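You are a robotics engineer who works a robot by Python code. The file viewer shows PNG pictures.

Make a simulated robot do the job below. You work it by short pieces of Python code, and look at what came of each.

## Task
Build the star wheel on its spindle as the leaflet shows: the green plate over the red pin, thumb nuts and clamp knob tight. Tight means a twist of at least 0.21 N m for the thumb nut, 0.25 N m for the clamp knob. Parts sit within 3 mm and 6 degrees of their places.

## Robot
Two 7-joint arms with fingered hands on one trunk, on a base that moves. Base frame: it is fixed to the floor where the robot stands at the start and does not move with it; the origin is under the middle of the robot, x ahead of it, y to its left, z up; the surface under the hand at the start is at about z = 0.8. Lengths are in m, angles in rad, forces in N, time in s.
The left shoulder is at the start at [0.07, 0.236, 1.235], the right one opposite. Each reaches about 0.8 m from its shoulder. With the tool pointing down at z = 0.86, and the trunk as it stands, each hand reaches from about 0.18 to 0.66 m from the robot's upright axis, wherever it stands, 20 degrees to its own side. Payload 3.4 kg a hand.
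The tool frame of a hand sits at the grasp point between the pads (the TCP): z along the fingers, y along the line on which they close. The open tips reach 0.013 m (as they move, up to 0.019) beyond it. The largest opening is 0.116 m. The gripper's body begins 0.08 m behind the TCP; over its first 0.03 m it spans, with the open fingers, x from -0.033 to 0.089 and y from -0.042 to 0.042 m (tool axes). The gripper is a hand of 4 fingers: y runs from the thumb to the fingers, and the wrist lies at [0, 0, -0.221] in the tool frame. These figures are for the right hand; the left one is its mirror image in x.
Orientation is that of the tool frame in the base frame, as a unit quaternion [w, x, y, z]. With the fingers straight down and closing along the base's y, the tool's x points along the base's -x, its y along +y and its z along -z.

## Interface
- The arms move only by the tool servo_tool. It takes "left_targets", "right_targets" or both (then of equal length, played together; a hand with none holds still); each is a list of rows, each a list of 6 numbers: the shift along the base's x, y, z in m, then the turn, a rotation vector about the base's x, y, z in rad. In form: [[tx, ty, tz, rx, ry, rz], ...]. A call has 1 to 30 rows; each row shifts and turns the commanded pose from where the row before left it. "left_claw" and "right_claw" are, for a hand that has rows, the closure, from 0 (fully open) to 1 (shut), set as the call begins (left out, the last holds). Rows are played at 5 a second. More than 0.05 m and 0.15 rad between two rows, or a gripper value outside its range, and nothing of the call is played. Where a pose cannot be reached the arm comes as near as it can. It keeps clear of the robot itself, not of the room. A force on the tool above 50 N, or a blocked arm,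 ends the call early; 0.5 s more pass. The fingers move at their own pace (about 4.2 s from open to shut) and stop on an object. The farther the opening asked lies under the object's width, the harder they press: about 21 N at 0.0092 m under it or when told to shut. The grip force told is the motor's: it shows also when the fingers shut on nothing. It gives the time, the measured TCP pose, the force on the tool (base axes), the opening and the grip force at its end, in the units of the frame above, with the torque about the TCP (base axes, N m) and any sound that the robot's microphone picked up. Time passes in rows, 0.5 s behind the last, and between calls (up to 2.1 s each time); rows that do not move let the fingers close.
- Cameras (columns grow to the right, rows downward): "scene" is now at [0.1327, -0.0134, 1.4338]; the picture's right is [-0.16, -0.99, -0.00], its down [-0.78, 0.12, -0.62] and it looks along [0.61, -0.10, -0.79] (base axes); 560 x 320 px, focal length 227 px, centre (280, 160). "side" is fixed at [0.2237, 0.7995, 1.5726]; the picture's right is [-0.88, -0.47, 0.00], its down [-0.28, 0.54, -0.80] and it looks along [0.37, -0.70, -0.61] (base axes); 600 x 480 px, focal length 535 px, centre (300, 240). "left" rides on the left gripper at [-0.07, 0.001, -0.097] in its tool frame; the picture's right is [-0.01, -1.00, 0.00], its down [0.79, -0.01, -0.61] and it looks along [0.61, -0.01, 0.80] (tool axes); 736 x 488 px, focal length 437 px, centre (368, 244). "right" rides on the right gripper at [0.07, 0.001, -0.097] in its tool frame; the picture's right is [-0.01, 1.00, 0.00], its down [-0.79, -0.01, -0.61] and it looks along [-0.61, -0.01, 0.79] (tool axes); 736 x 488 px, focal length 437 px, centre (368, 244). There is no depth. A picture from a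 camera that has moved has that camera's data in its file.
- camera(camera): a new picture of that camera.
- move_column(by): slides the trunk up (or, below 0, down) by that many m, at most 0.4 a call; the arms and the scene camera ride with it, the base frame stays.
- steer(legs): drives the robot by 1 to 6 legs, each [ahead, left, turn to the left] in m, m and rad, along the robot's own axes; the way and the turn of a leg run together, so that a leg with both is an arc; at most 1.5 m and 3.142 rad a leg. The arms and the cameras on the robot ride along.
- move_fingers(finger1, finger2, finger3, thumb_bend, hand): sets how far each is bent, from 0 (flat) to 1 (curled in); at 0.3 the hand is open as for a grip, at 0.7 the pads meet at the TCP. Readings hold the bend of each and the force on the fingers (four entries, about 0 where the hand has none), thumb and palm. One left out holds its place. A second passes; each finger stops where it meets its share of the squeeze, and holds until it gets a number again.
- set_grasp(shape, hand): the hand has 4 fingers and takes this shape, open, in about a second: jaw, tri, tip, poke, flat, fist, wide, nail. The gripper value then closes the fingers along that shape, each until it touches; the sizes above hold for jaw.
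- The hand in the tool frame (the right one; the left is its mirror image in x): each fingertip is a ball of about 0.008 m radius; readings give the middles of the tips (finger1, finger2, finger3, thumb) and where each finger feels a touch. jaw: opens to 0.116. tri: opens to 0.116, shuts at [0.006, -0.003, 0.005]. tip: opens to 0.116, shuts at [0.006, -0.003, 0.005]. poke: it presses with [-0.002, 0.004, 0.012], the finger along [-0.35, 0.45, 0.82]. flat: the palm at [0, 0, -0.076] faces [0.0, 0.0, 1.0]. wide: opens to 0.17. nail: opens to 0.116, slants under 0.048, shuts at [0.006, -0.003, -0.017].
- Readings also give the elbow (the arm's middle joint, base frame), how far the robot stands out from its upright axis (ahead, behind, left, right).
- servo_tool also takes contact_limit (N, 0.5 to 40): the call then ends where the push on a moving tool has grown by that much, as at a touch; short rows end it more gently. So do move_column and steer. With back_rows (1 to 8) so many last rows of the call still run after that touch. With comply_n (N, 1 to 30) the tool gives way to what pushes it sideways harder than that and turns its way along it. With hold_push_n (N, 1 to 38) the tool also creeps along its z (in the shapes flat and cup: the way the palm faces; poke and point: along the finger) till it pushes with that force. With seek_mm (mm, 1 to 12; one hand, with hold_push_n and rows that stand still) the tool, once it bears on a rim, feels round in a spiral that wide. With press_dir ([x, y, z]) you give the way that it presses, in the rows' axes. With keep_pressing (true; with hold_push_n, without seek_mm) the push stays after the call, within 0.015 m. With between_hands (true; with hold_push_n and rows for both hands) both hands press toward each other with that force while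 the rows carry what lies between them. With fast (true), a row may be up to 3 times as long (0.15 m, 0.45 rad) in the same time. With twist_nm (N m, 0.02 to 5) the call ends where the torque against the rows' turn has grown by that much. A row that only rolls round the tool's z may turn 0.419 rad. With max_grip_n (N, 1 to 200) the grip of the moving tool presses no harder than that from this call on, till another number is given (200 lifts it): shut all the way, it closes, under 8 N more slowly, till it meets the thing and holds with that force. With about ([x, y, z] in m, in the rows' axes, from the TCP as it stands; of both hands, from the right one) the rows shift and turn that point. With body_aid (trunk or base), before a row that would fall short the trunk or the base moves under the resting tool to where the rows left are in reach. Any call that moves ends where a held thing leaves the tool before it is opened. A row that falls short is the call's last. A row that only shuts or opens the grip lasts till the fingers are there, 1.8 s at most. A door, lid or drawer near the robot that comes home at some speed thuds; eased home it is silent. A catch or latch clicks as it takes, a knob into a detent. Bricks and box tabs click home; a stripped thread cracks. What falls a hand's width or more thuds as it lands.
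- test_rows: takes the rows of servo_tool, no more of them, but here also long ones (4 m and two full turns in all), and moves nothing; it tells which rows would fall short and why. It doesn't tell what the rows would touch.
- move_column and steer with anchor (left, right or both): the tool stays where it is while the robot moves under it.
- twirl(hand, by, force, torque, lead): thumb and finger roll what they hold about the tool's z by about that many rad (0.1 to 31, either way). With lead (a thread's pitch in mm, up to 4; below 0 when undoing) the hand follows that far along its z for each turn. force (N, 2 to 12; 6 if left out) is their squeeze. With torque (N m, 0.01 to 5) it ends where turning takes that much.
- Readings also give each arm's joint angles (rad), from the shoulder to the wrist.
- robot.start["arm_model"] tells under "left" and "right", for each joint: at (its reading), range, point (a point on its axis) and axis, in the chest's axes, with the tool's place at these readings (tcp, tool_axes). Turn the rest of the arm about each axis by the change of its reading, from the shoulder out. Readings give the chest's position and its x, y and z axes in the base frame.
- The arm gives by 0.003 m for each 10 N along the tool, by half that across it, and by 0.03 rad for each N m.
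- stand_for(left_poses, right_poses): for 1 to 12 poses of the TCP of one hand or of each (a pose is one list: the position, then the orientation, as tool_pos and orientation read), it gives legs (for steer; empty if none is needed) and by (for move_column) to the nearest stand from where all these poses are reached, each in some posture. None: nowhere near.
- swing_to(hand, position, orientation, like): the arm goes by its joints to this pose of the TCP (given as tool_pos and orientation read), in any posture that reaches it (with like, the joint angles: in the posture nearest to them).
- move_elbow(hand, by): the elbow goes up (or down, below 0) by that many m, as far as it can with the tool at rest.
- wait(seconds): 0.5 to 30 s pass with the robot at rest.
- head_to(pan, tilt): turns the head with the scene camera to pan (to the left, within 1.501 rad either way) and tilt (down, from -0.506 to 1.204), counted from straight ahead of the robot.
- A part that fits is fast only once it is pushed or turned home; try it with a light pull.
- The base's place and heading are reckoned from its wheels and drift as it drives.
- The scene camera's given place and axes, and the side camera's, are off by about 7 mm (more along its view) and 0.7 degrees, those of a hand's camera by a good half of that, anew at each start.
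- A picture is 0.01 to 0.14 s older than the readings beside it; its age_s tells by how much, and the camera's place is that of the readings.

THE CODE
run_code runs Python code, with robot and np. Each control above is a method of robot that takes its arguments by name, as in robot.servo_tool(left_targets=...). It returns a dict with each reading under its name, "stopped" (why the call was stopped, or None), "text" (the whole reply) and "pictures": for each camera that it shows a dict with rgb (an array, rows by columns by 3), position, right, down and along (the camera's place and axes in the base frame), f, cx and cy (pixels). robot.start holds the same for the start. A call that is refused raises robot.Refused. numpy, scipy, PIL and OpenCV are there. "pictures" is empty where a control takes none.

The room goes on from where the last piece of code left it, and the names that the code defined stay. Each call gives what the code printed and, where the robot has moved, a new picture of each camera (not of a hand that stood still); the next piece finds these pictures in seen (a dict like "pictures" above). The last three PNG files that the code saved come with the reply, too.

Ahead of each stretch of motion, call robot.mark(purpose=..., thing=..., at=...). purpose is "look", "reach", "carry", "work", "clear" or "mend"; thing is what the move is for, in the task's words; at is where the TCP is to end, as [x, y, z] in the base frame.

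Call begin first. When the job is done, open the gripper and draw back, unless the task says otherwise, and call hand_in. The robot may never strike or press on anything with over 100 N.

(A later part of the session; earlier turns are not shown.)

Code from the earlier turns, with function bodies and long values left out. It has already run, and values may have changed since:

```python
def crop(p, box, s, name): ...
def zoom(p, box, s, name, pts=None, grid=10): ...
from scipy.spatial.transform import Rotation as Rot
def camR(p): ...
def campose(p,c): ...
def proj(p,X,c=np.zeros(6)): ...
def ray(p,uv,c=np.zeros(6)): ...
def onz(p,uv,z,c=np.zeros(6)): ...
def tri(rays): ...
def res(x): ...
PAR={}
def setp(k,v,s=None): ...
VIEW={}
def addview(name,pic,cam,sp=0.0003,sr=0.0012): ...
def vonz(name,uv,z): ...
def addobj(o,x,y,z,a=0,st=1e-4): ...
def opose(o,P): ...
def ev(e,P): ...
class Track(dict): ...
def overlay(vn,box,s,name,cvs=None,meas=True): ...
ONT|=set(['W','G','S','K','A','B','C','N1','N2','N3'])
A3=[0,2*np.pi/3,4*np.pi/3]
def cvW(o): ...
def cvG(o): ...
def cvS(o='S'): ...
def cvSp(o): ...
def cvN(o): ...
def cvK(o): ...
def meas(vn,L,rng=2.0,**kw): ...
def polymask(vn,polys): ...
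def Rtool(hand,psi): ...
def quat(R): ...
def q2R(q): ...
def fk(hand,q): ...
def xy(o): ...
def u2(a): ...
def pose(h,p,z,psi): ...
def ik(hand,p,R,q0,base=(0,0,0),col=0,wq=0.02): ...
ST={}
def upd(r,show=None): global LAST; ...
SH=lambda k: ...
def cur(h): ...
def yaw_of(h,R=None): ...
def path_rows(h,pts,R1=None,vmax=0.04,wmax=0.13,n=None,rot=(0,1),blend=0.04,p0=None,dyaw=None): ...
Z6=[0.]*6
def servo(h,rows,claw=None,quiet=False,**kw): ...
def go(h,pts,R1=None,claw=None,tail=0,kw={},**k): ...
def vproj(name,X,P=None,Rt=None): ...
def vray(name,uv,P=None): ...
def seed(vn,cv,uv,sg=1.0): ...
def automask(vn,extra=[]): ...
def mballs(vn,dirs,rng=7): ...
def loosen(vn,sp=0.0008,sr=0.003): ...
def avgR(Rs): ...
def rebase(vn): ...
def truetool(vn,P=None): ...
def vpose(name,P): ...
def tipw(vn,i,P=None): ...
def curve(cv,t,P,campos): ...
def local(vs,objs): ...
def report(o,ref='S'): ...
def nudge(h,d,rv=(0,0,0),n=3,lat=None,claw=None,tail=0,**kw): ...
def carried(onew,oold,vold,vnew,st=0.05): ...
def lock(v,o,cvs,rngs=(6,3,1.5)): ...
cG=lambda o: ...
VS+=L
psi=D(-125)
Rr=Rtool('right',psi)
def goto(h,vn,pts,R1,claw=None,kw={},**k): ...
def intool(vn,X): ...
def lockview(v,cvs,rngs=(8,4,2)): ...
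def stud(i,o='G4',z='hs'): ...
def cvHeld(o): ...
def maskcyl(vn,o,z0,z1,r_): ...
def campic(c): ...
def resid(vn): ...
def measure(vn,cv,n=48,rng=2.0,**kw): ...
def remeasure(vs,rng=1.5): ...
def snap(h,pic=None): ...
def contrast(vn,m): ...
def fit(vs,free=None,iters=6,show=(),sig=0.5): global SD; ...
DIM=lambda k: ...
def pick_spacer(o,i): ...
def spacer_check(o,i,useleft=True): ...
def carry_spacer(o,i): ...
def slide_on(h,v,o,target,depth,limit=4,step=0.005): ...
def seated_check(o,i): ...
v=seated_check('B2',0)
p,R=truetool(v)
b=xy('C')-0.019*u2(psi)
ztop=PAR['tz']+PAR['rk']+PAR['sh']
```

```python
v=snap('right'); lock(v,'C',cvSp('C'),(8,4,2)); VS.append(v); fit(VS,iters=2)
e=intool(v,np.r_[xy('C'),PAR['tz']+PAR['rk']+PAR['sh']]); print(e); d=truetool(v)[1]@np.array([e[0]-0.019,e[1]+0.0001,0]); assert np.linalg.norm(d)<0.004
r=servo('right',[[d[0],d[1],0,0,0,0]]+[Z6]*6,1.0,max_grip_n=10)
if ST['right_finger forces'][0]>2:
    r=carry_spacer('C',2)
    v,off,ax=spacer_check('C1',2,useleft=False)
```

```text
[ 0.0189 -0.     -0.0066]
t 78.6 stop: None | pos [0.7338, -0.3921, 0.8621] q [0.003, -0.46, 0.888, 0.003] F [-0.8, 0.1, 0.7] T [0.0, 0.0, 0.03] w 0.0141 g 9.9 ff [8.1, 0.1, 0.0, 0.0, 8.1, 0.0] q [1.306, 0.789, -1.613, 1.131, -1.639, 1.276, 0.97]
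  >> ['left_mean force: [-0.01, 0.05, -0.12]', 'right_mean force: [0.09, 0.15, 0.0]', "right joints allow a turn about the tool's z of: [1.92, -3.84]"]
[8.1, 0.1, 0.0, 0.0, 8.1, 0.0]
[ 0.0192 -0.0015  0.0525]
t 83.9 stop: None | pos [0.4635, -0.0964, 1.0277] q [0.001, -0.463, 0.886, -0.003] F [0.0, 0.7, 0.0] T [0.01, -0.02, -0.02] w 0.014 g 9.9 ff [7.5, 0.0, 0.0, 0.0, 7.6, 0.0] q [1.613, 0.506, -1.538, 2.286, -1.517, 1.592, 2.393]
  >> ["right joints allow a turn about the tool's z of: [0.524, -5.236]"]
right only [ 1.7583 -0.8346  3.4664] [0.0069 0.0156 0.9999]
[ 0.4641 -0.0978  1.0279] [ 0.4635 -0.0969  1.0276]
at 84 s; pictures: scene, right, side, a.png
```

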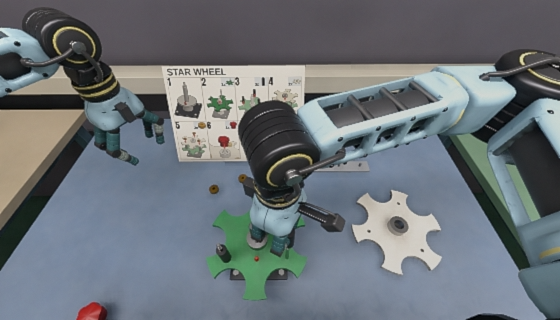

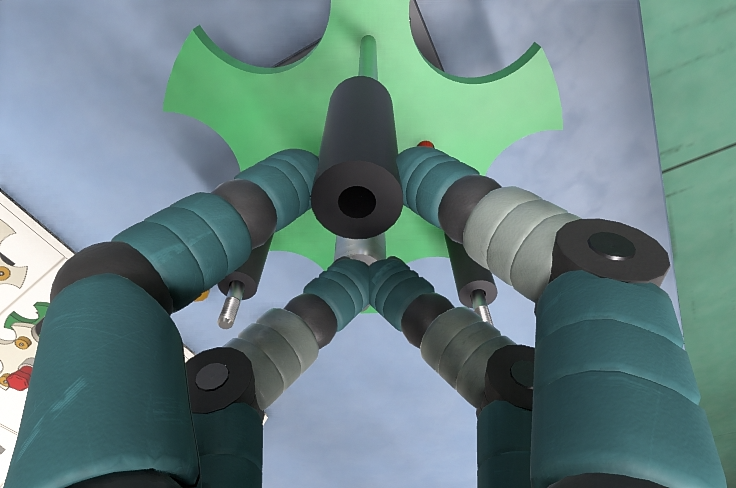

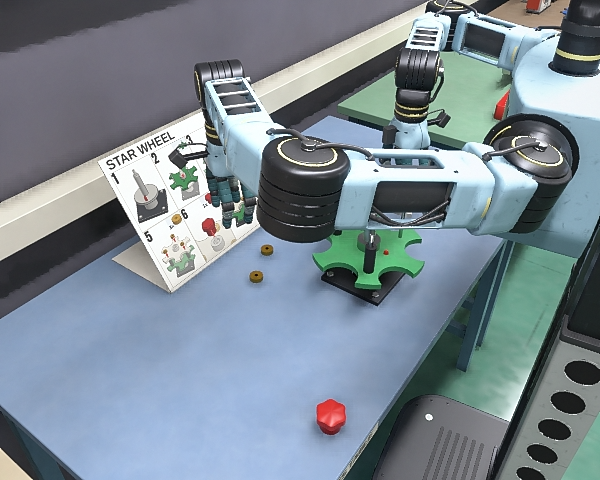

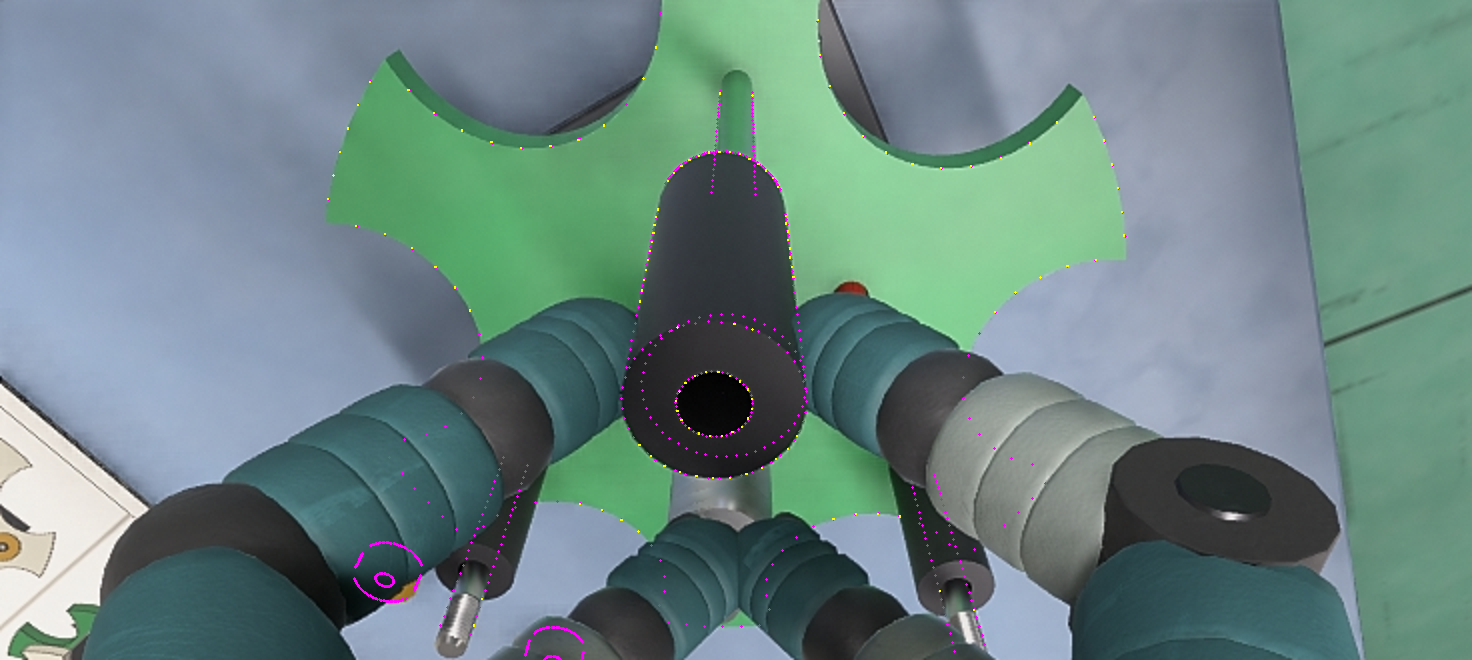

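```python
r=slide_on('right',v,'C1',stud(2),PAR['hs']-PAR['th']-0.0007)
```

```text
t 86.2 stop: stopped in row 9 (right hand): the force on the tool changed by as much as was asked; the commanded pose now lies on the row's line, as far along as the tool got | pos [0.4606, -0.096, 1.0065] q [0.006, -0.462, 0.887, 0.004] F [0.2, 1.6, -0.2] T [0.01, 0.01, -0.02] w 0.0141 g 10.3 ff [7.8, 0.0, 0.0, 0.0, 7.7, 0.0] q [1.573, 0.515, -1.581, 2.306, -1.59, 1.552, 2.402]
  >> ["right joints allow a turn about the tool's z of: [0.524, -5.411]", "stopped in row 9 (right hand): the force on the tool changed by as much as was asked; the commanded pose now lies on the row's line, as far along as the tool got"]
at 86 s; pictures: scene, right, side
```

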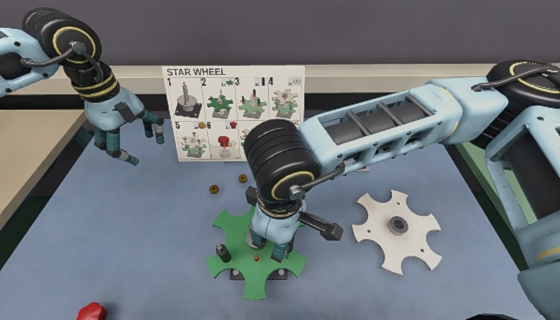

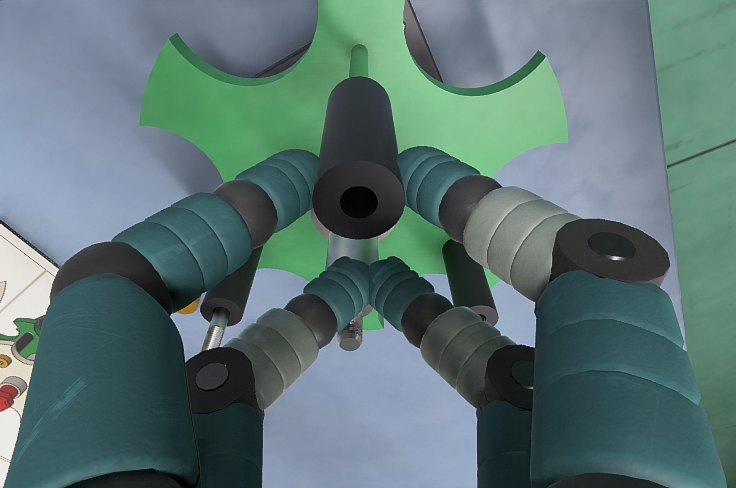

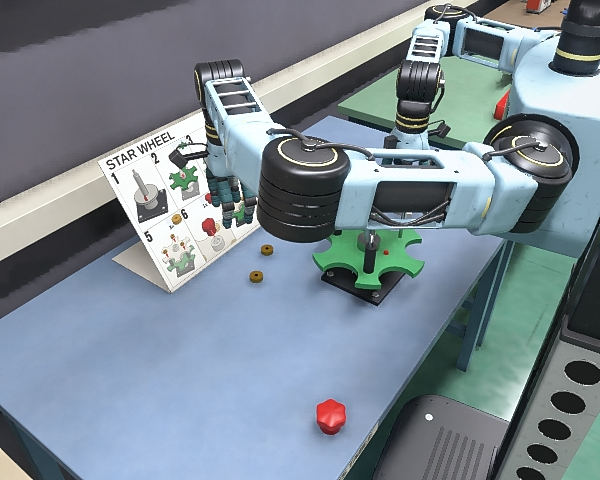

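```python
v,off,ax=spacer_check('C2',2,useleft=False)
print(ST['right_ft_force'],ST['right_ft_torque'], intool(v,opose('C2',PAR)[1]),intool(VS[-2],opose('C1',PAR)[1]))
print('spindle tip in tool',intool(v,np.r_[xy('S'),0.9926]))
```

```text
right only [ -0.927    0.2506 -17.0444] [-0.0112  0.0051  0.9999]
[ 0.4608 -0.0972  1.0072] [ 0.4608 -0.0965  1.0069]
[0.2, 1.6, -0.2] [0.01, 0.01, -0.02] [ 0.0191 -0.0025  0.0529] [ 0.0191 -0.0019  0.0534]
spindle tip in tool [-0.0598 -0.0078  0.0154]
at 86 s; pictures: a.png
```

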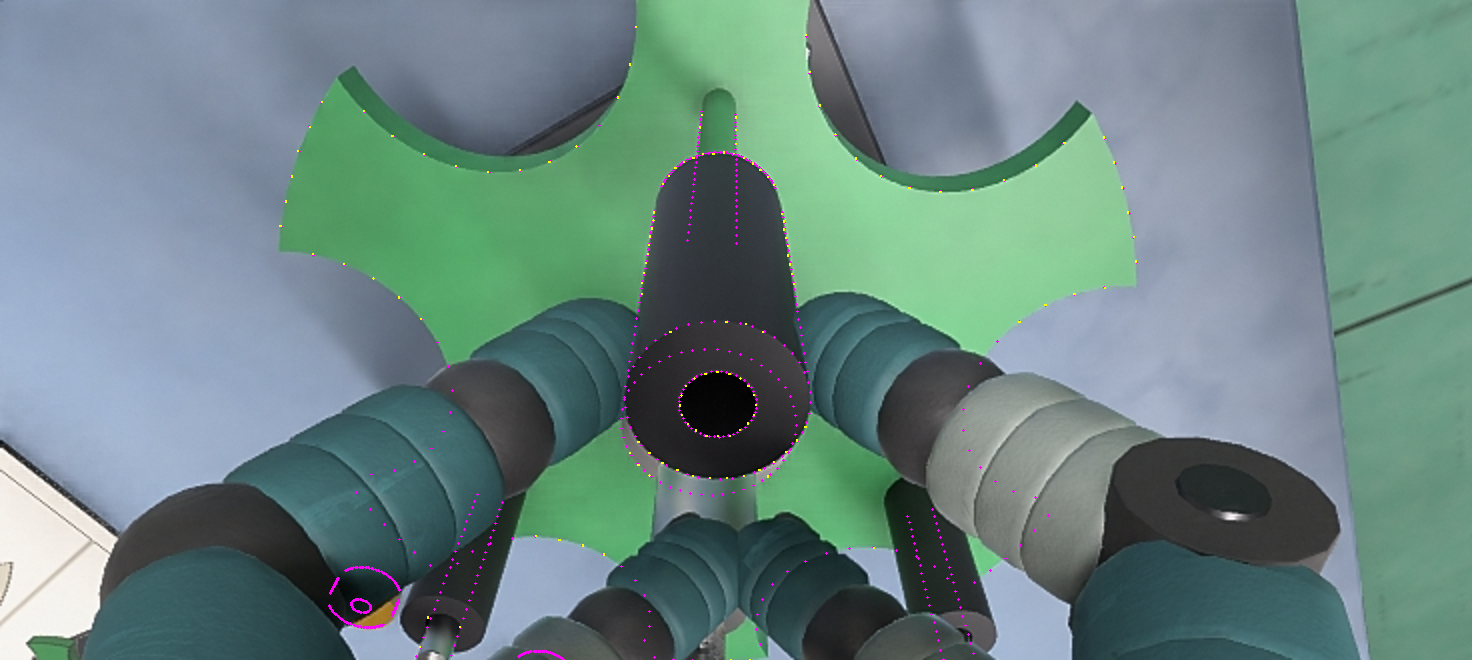

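```python
rows=[[0.0013,-0.0004,0.0003,0.002,0.005,0],[0,0,-0.0005,0,0,0],[0,0,-0.002,0,0,0],[0,0,-0.003,0,0,0]]+[[0,0,-0.0655/14,0,0,0]]*14
r=servo('right',rows,contact_limit=4)
```

```text
t 90.2 stop: None | pos [0.4608, -0.0982, 0.9352] q [0.006, -0.463, 0.886, 0.004] F [-0.2, 0.0, 0.5] T [-0.01, -0.02, 0.03] w 0.014 g 10.0 ff [8.3, 0.0, 0.0, 0.1, 8.3, 0.0] q [1.449, 0.508, -1.74, 2.267, -1.812, 1.454, 2.393]
  >> ["right joints allow a turn about the tool's z of: [0.698, -5.411]"]
at 90 s; pictures: scene, right, side
```

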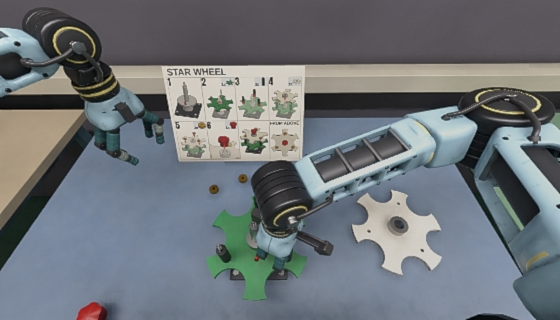

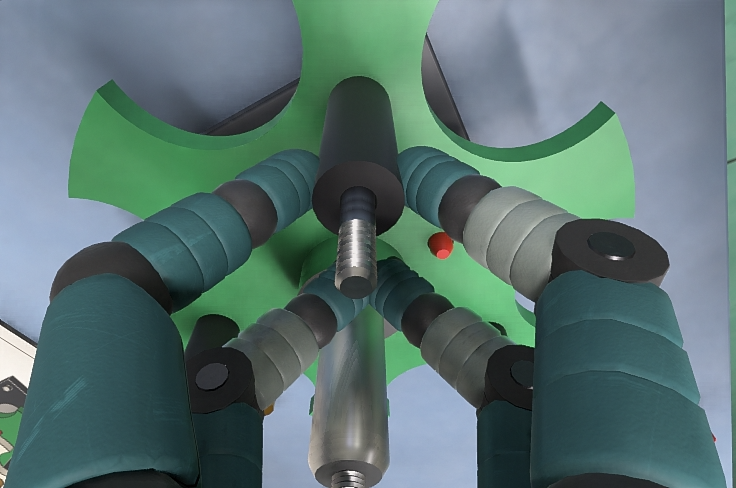

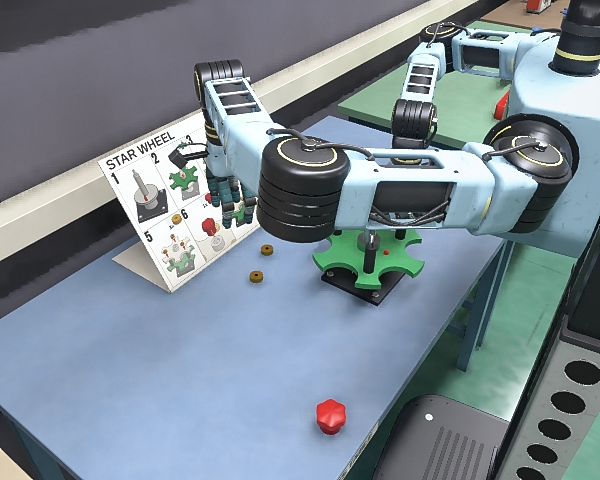

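```python
v=seated_check('C3',2); p,R=truetool(v)
robot.mark(purpose='clear',thing='spacer',at=[p[0],p[1],1.02])
r=servo('right',[Z6]*2,0.55)
w=xy('W'); zt=PAR['tz']+0.030; psiW=PAR['W.a']-np.pi; print(w,zt,np.degrees(psiW)); Rw=Rtool('right',psiW)
robot.mark(purpose='reach',thing='white plate',at=[w[0],w[1],zt-0.002])
r=goto('right',v,[[p[0],p[1],1.035],[*w,0.95],[*w,zt-0.002]],Rw,vmax=0.04,blend=[0.035,0.05],rot=(0.2,0.85))
```

```text
spacer foot vs plate mm [-0.1297 -0.3115  0.4226]
t 91.6 stop: None | pos [0.4605, -0.0982, 0.9353] q [0.005, -0.464, 0.886, 0.004] F [0.8, -0.7, 0.0] T [-0.03, 0.01, 0.0] w 0.0519 g 0.2 ff [0.0, 0.0, 0.0, 0.0, 0.0, 0.0] q [1.449, 0.508, -1.74, 2.269, -1.812, 1.454, 2.393]
  >> ['left_mean force: [0.28, -0.09, 0.15]', 'right_mean force: [0.08, -0.06, -0.07]', "right joints allow a turn about the tool's z of: [0.698, -5.411]"]
[ 0.5048 -0.428 ] 0.833163894601251 -90.67461525556193
t 95.9 stop: None | pos [0.5056, -0.4268, 0.841] q [-0.005, -0.703, 0.711, 0.02] F [0.0, -1.5, 30.2] T [0.61, 1.12, 0.07] w 0.0521 g 0.0 ff [0.1, 30.5, 0.0, 0.0, 0.0, 0.0] q [1.192, 1.517, -1.754, 2.058, -1.834, 1.107, 0.613]
  >> ["right joints allow a turn about the tool's z of: [2.269, -3.665]"]
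at 96 s; pictures: scene, right, side
```

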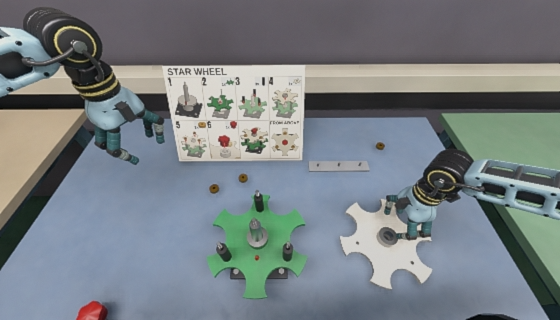

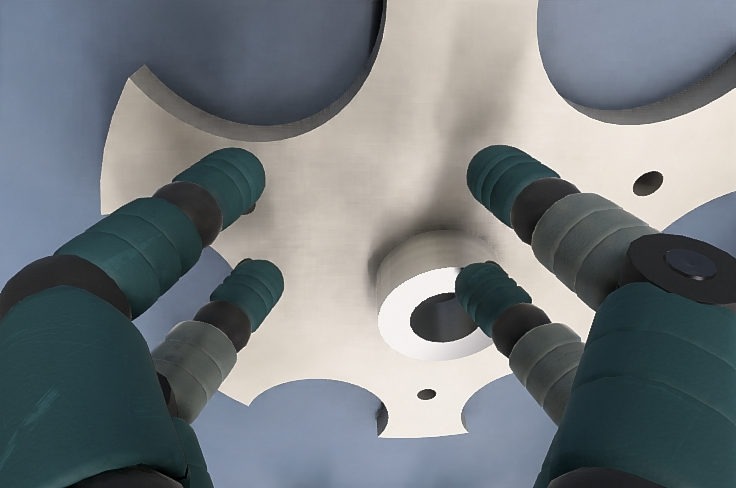

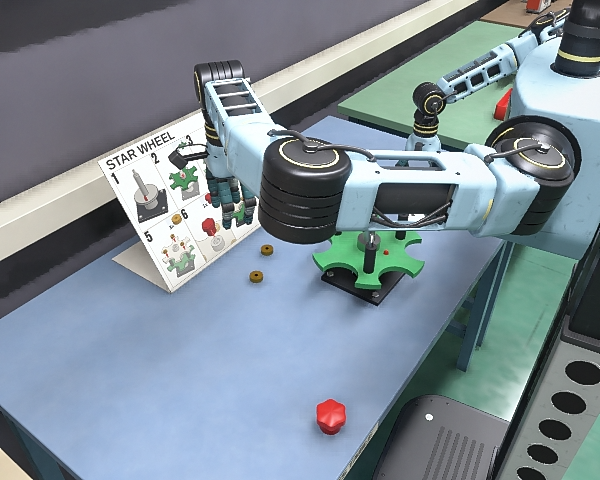

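```python
v=snap('right',seen['right']); vs=snap('scene',seen['scene'])
c=vonz(v,(447,318),zt); h1=vonz(v,(648,183.5),zt-0.02); h0=vonz(v,(426.5,394.5),zt-0.02); print(c,h1,h0)
addobj('W1',c[0],c[1],PAR['tz'],np.arctan2(*(h0-c)[1::-1])); ONT.add('W1')
lock(v,'W1',cvW('W1'),(8,4,1.5)); lockview(vs,cG('G4')[:1]+cvK('K')+cvN('N3')[:1],(2,1.5)); polymask(vs,[[(383,190),(384,214),(403,225),(404,242),(440,242),(470,180),(420,170)]]); meas(vs,cvW('W1')[:1],1.5)
VS+=[v,vs]; fit([v,vs],local([v,vs],['W1'])); print(xy('W1'),np.degrees(PAR['W1.a']),xy('W1')-xy('W'),truetool(v)[0],truetool(v)[1][:,2])
overlay(v,(0,0,736,488),2,'a.png')
```

```text
[ 0.4786 -0.3865  0.8332] [ 0.4117 -0.4256  0.8132] [ 0.4782 -0.3085  0.8132]
[ 0.4783 -0.3853] 90.44980929920267 [-0.0264  0.0427] [ 0.5054 -0.4265  0.8421] [-0.0349  0.0199 -0.9992]
at 96 s; pictures: a.png
```

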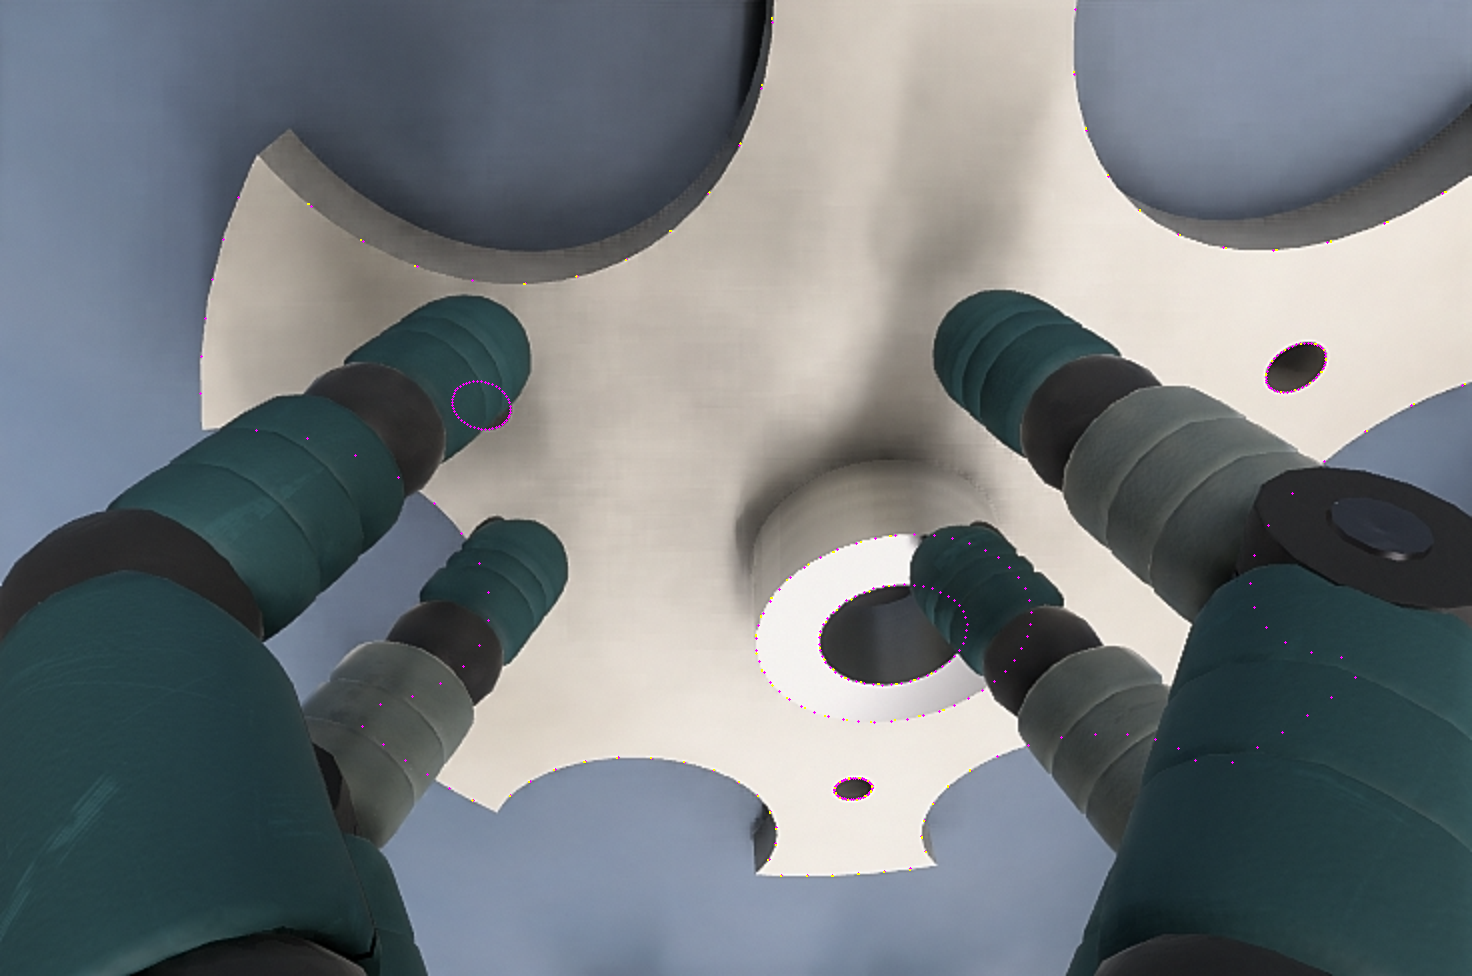

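```python
w1=xy('W1'); robot.mark(purpose='mend',thing='white plate',at=[w1[0],w1[1],zt-0.002])
rows=np.array(path_rows('right',[[*w,0.868],[*w1,0.868],[*w1,0.856]],None,p0=[*w,zt-0.002],vmax=0.018,blend=[0.012,0.015]))
rows[2:,5]=(PAR['W1.a']-PAR['W.a'])/(len(rows)-2)
r=servo('right',rows)
v=snap('right'); lockview(v,cvW('W1'),(6,3,1.5)); p,R=truetool(v); print(p,VIEW[v]['tool'][0],R[:,2],intool(v,[*w1,zt])); overlay(v,(0,0,736,488),2,'a.png')
```

```text
t 98.5 stop: None | pos [0.4793, -0.3841, 0.8556] q [0.002, 0.709, -0.705, -0.002] F [-1.0, -0.2, 0.3] T [-0.03, -0.03, -0.01] w 0.0519 g 0.1 ff [0.0, 0.1, 0.0, 0.1, 0.0, 0.1] q [1.161, 1.546, -1.737, 2.278, -1.977, 1.152, 0.819]
  >> ["right joints allow a turn about the tool's z of: [2.094, -3.84]"]
[ 0.4789 -0.3843  0.8561] [ 0.4798 -0.384   0.8562] [-0.0062 -0.0009 -1.    ] [0.0009 0.0005 0.0229]
at 98 s; pictures: scene, right, side, a.png
```

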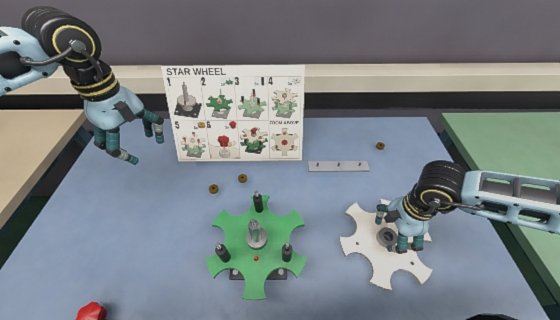

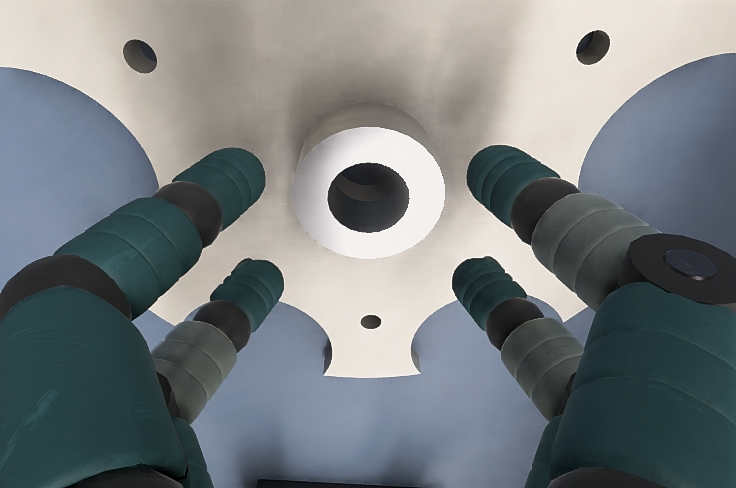

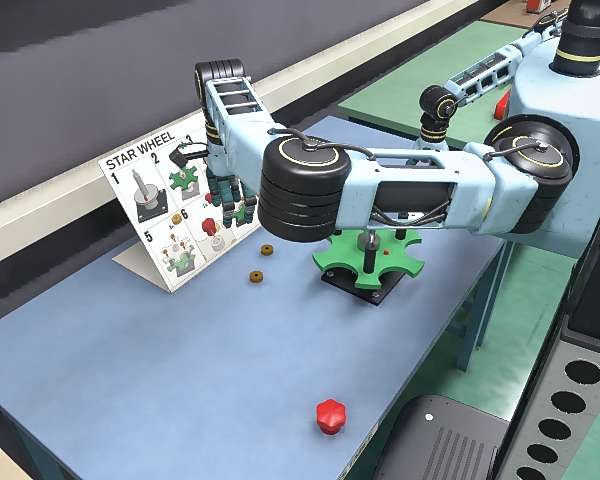

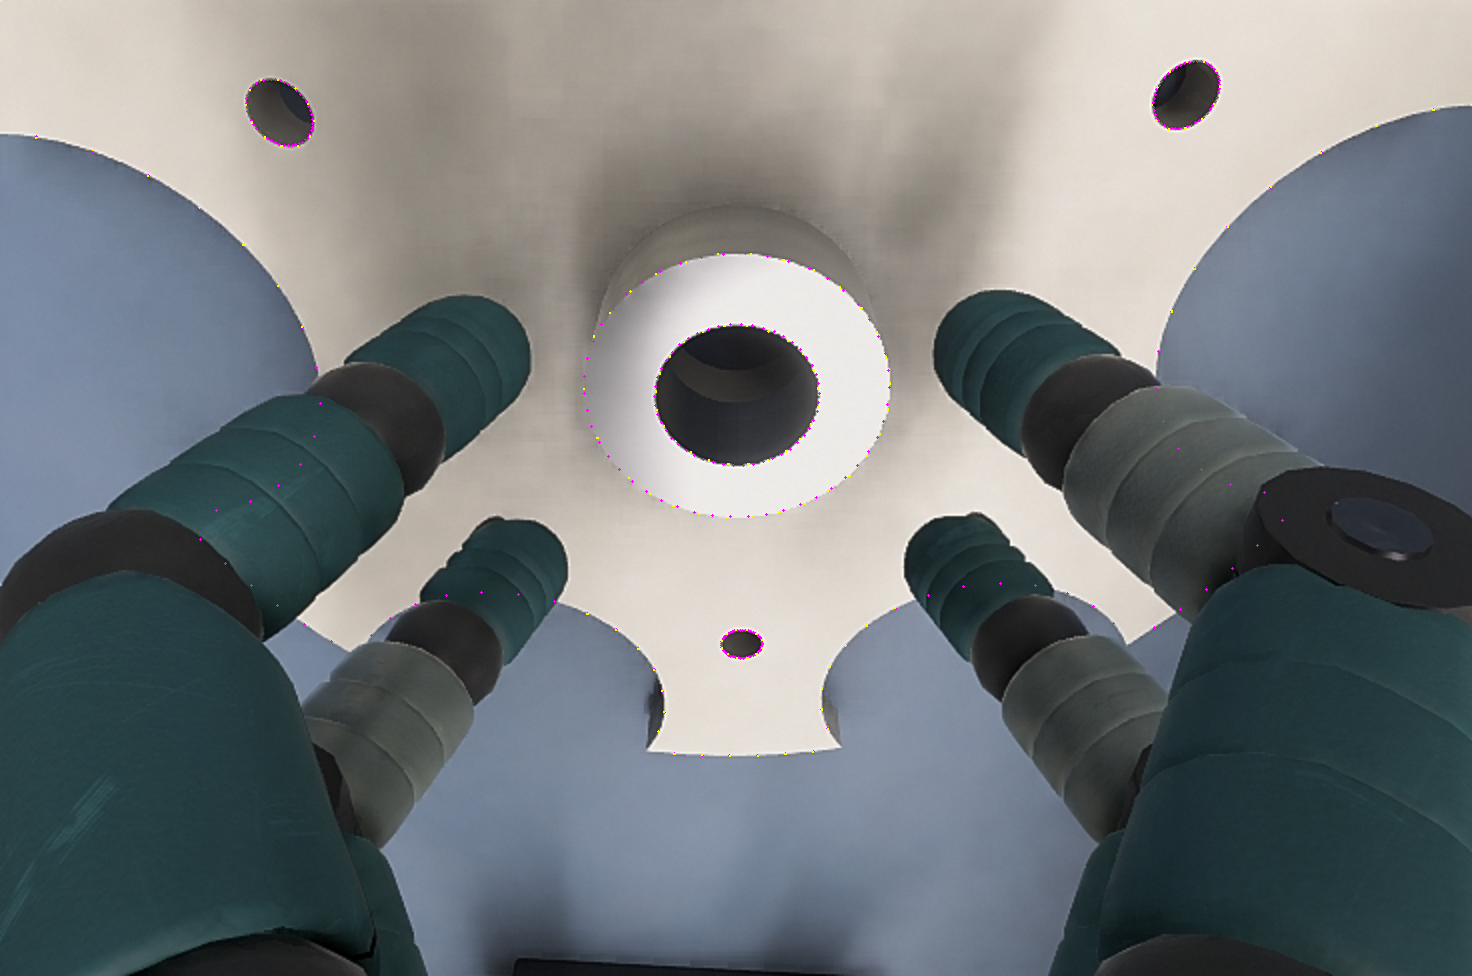

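```python
VS.append(v); rv=np.cross(R[:,2],[0,0,-1]); d=np.r_[w1,zt-0.003]-p
robot.mark(purpose='reach',thing='white plate',at=[w1[0],w1[1],zt-0.003])
r=nudge('right',d,rv,n=3,lat=2)
if abs(ST['right_ft_force'][2])<3:
    r=servo('right',[Z6]*6,1.0,max_grip_n=200); print(ST['right_fingertips'])
```

```text
t 99.5 stop: None | pos [0.4773, -0.3876, 0.8304] q [-0.001, 0.709, -0.705, 0.001] F [-1.0, -0.2, -0.5] T [0.03, 0.01, -0.02] w 0.0519 g 0.0 ff [0.1, 0.1, 0.1, 0.0, 0.1, 0.0] q [1.108, 1.506, -1.768, 2.227, -2.039, 1.082, 0.84]
  >> ["right joints allow a turn about the tool's z of: [2.094, -3.84]"]
t 102.8 stop: None | pos [0.4786, -0.3859, 0.8289] q [-0.001, 0.708, -0.706, -0.002] F [0.5, 0.3, -1.2] T [-0.01, 0.0, 0.04] w 0.0267 g 20.8 ff [19.7, 17.2, 20.0, 0.0, 16.9, 0.0] q [1.108, 1.504, -1.766, 2.227, -2.033, 1.082, 0.84]
  >> ['left_mean force: [-0.06, -0.13, 0.13]', 'right_mean force: [0.25, 0.03, 0.11]', "right joints allow a turn about the tool's z of: [2.094, -3.84]"]
[[0.0187, 0.0189, 0.004], [-0.0189, 0.0215, 0.0047], [-0.0192, -0.0203, 0.0036], [0.0203, -0.0177, 0.0028]]
at 103 s; pictures: scene, right, side
```

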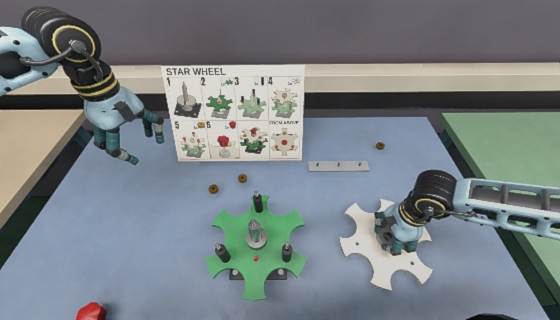

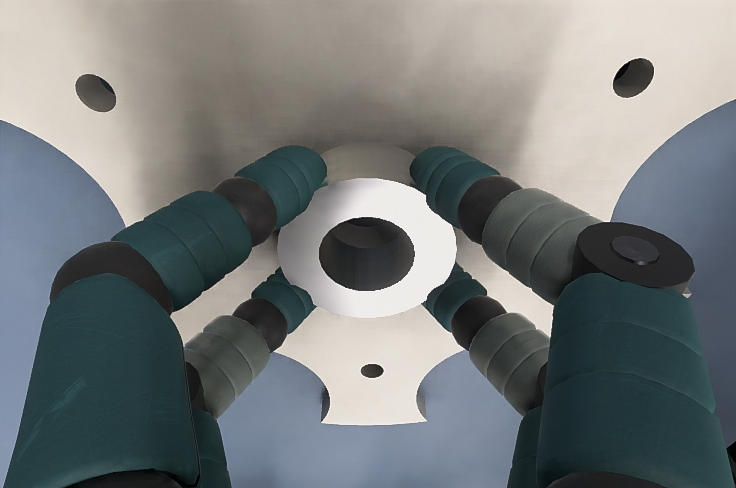

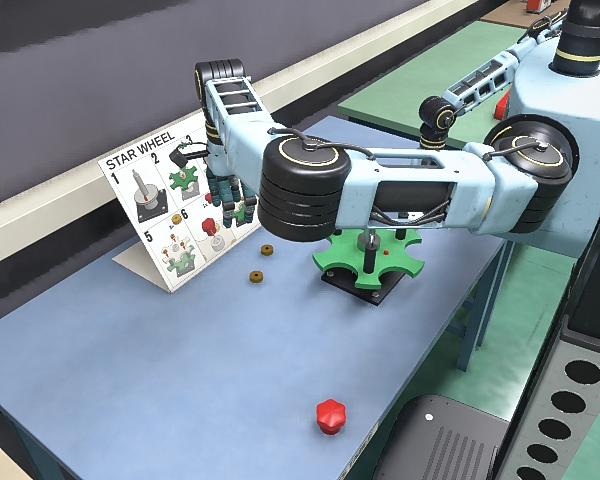

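```python
v=snap('right'); addobj('W2',*w1,PAR['tz'],PAR['W1.a'],st=0.01); lock(v,'W2',cvW('W2'),(7,3,1.5)); p,R=truetool(v); Ro_,T=opose('W2',PAR); print(T-p,np.degrees(PAR['W2.a']))
aT=PAR['G4.a']+A3[1]; dpsi=aT-PAR['W2.a']; Q=Rot.from_rotvec([0,0,dpsi]).as_matrix(); s=xy('S'); b=np.r_[s,1.002]-Q@(T-p); print(b,np.degrees(dpsi))
rows=path_rows('right',[[p[0],p[1],1.048],[b[0],b[1],1.048],b],Q@cur('right')[1],p0=p,vmax=0.033,rot=(0.2,0.9),blend=[0.09,0.03])
print(len(rows),robot.test_rows(right_targets=rows)['text'].split('\n')[0])
robot.mark(purpose='carry',thing='white plate',at=[b[0],b[1],0.969])
r=servo('right',rows)
vo=v; v=snap('right'); carried('W3','W2',vo,v); lock(v,'W3',cvW('W3'),(7,3,1.5)); report('W3','G4')
vl=snap('left'); vd=snap('side'); vs=snap('scene'); overlay(vl,(200,220,560,488),3.5,'a.png',cvs=[('star','W3','th'),('star','W3',0),('star','G4','th')])
```

```text
[ 0.0001  0.0006 -0.0264] 91.01808629428875
[ 0.5014 -0.0529  1.0284] 20.95553231702681
21 every row is in reach
t 108.4 stop: None | pos [0.4999, -0.0541, 1.0279] q [-0.001, 0.826, -0.564, -0.001] F [0.4, 0.5, -5.1] T [0.01, 0.01, 0.01] w 0.0262 g 20.3 ff [19.9, 18.2, 22.2, 0.1, 19.3, 0.1] q [1.548, 0.344, -1.484, 2.049, -1.557, 1.649, 1.337]
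  >> ["right joints allow a turn about the tool's z of: [1.571, -4.189]"]
W3 bottom [ 0.5005 -0.053   1.002 ] off mm [-0.5546 -0.5376] axis [0.0016 0.0106 0.9999] turn deg 120.69605819079347
at 108 s; pictures: scene, right, side, a.png
```

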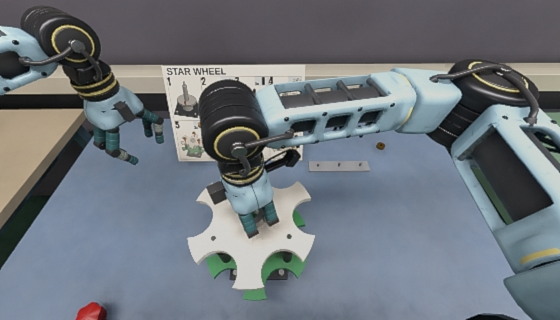

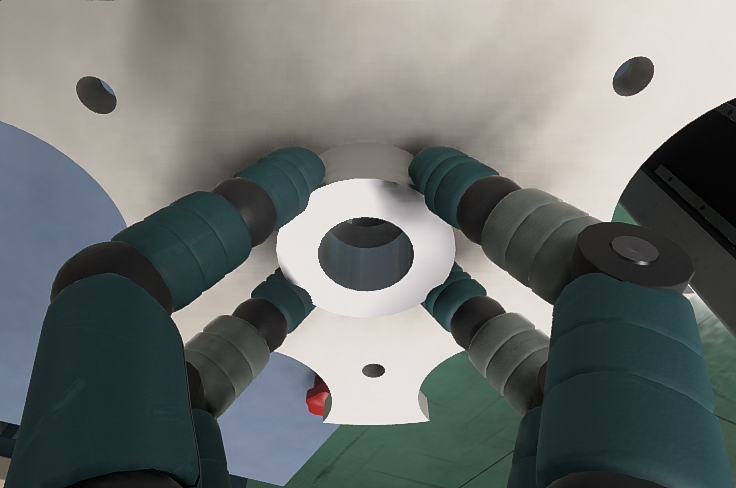

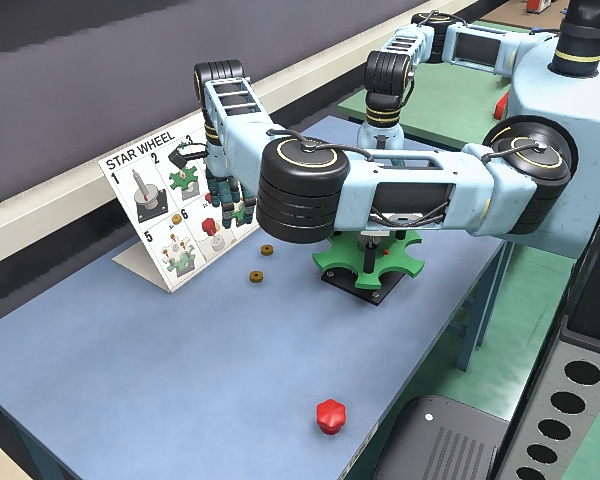

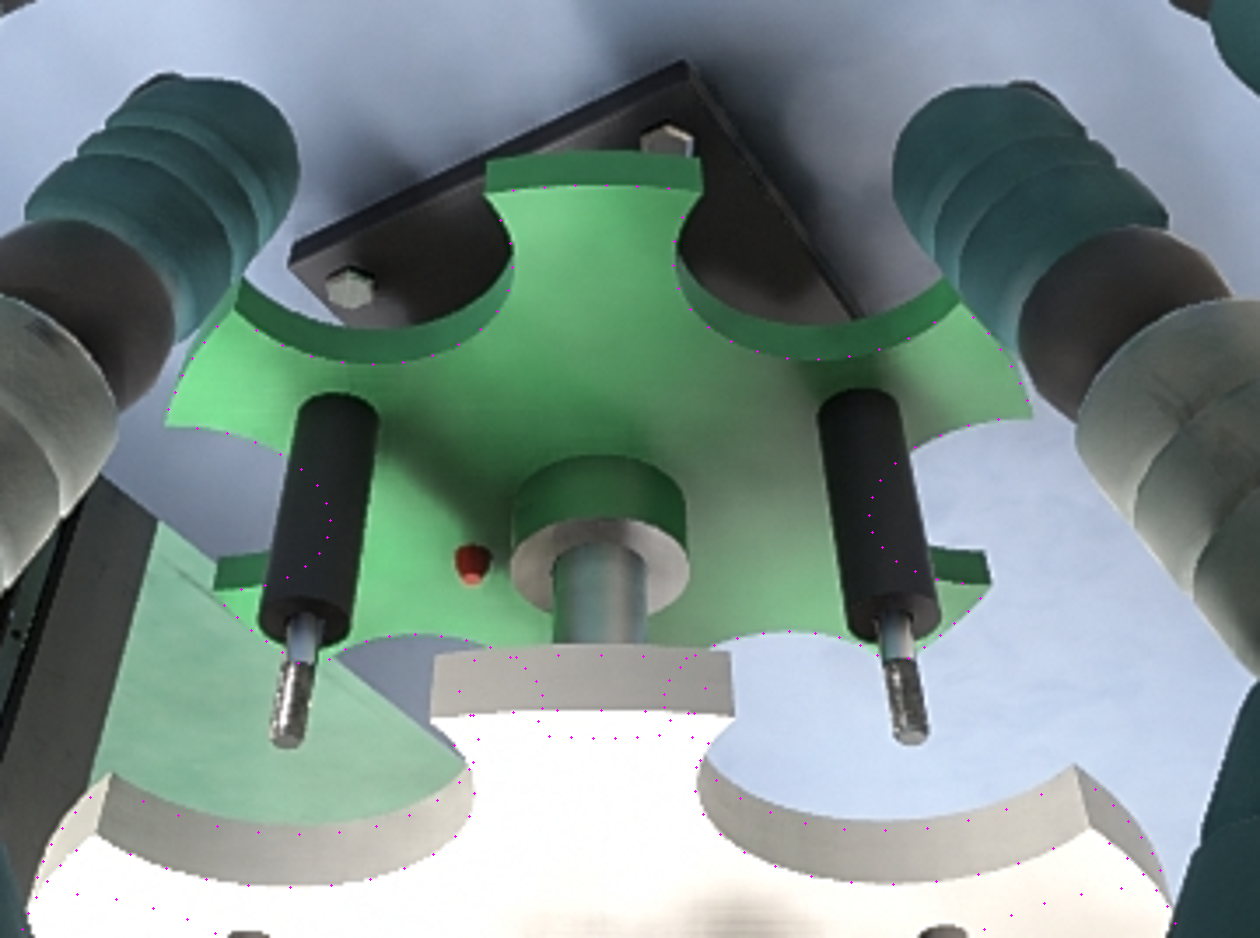

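```python
def white_check(o,v,vl,vs):
    lockview(vl,cvN('N1'),(3,)); automask(vl,[[(200,400),(560,400),(560,488),(200,488)]]); lockview(vl,cG('G4')[:2]+cvN('N1')+[(('sil','G4','rs',A3[i],'th+0.003','th+0.05','so'),16) for i in(0,1)][:0],(3,1.5))
    VIEW[vl]['mask']=None; measure(vl,('star',o,'th'),180,3); measure(vl,('star',o,0),180,3,trange=lambda t:(t>4.42/6)&(t<5.88/6))
    polymask(vs,[[(203,185),(210,150),(305,140),(305,168),(278,180),(282,222),(250,242),(232,215),(210,208)]]); meas(vs,cvW(o)[:1],1.5); measure(vs,('circ','N1',0,0,'nh*0.5','nr'),16,1.5); measure(vs,('circ','N3',0,0,'nh*0.5','nr'),16,1.5); meas(vs,cvK('K'),1.5)
    L=[v,vl,vs]; fit(L,local(L,[o])); remeasure(L,1.5); fit(L,local(L,[o])); report(o,'G4'); VS.extend(L)
    overlay(vl,(200,220,560,488),3.5,'a.png')
white_check('W3',v,vl,vs)
def align(v,o,zb):
    R_,T=opose(o,PAR); rv=np.cross(R_[:,2],[0,0,1]); rv[2]=PAR['G4.a']+A3[1]-PAR[o+'.a']; p=truetool(v)[0]; c=0.5*(xy('S')+xy('G4'))
    return np.r_[c,zb]-(T+np.cross(rv,T-p)),rv
d,rv=align(v,'W3',0.9735); print(d,rv)
if np.linalg.norm(d[:2])<0.003: r=nudge('right',d,rv,n=4,lat=3)
```

```text
W3 bottom [ 0.5006 -0.0526  1.0021] off mm [-0.4464 -0.1854] axis [0.0013 0.0102 0.9999] turn deg 120.60822294079121
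[ 0.0005 -0.     -0.0286] [ 0.0102 -0.0013 -0.0106]
t 109.9 stop: None | pos [0.5012, -0.0536, 1.0008] q [-0.004, 0.823, -0.568, -0.002] F [0.5, -0.6, -5.3] T [0.0, 0.01, 0.04] w 0.0262 g 21.1 ff [21.3, 18.8, 23.4, 0.0, 19.8, 0.0] q [1.503, 0.353, -1.536, 2.054, -1.627, 1.6, 1.339]
  >> ["right joints allow a turn about the tool's z of: [1.571, -4.189]"]
at 110 s; pictures: scene, right, side, a.png
```

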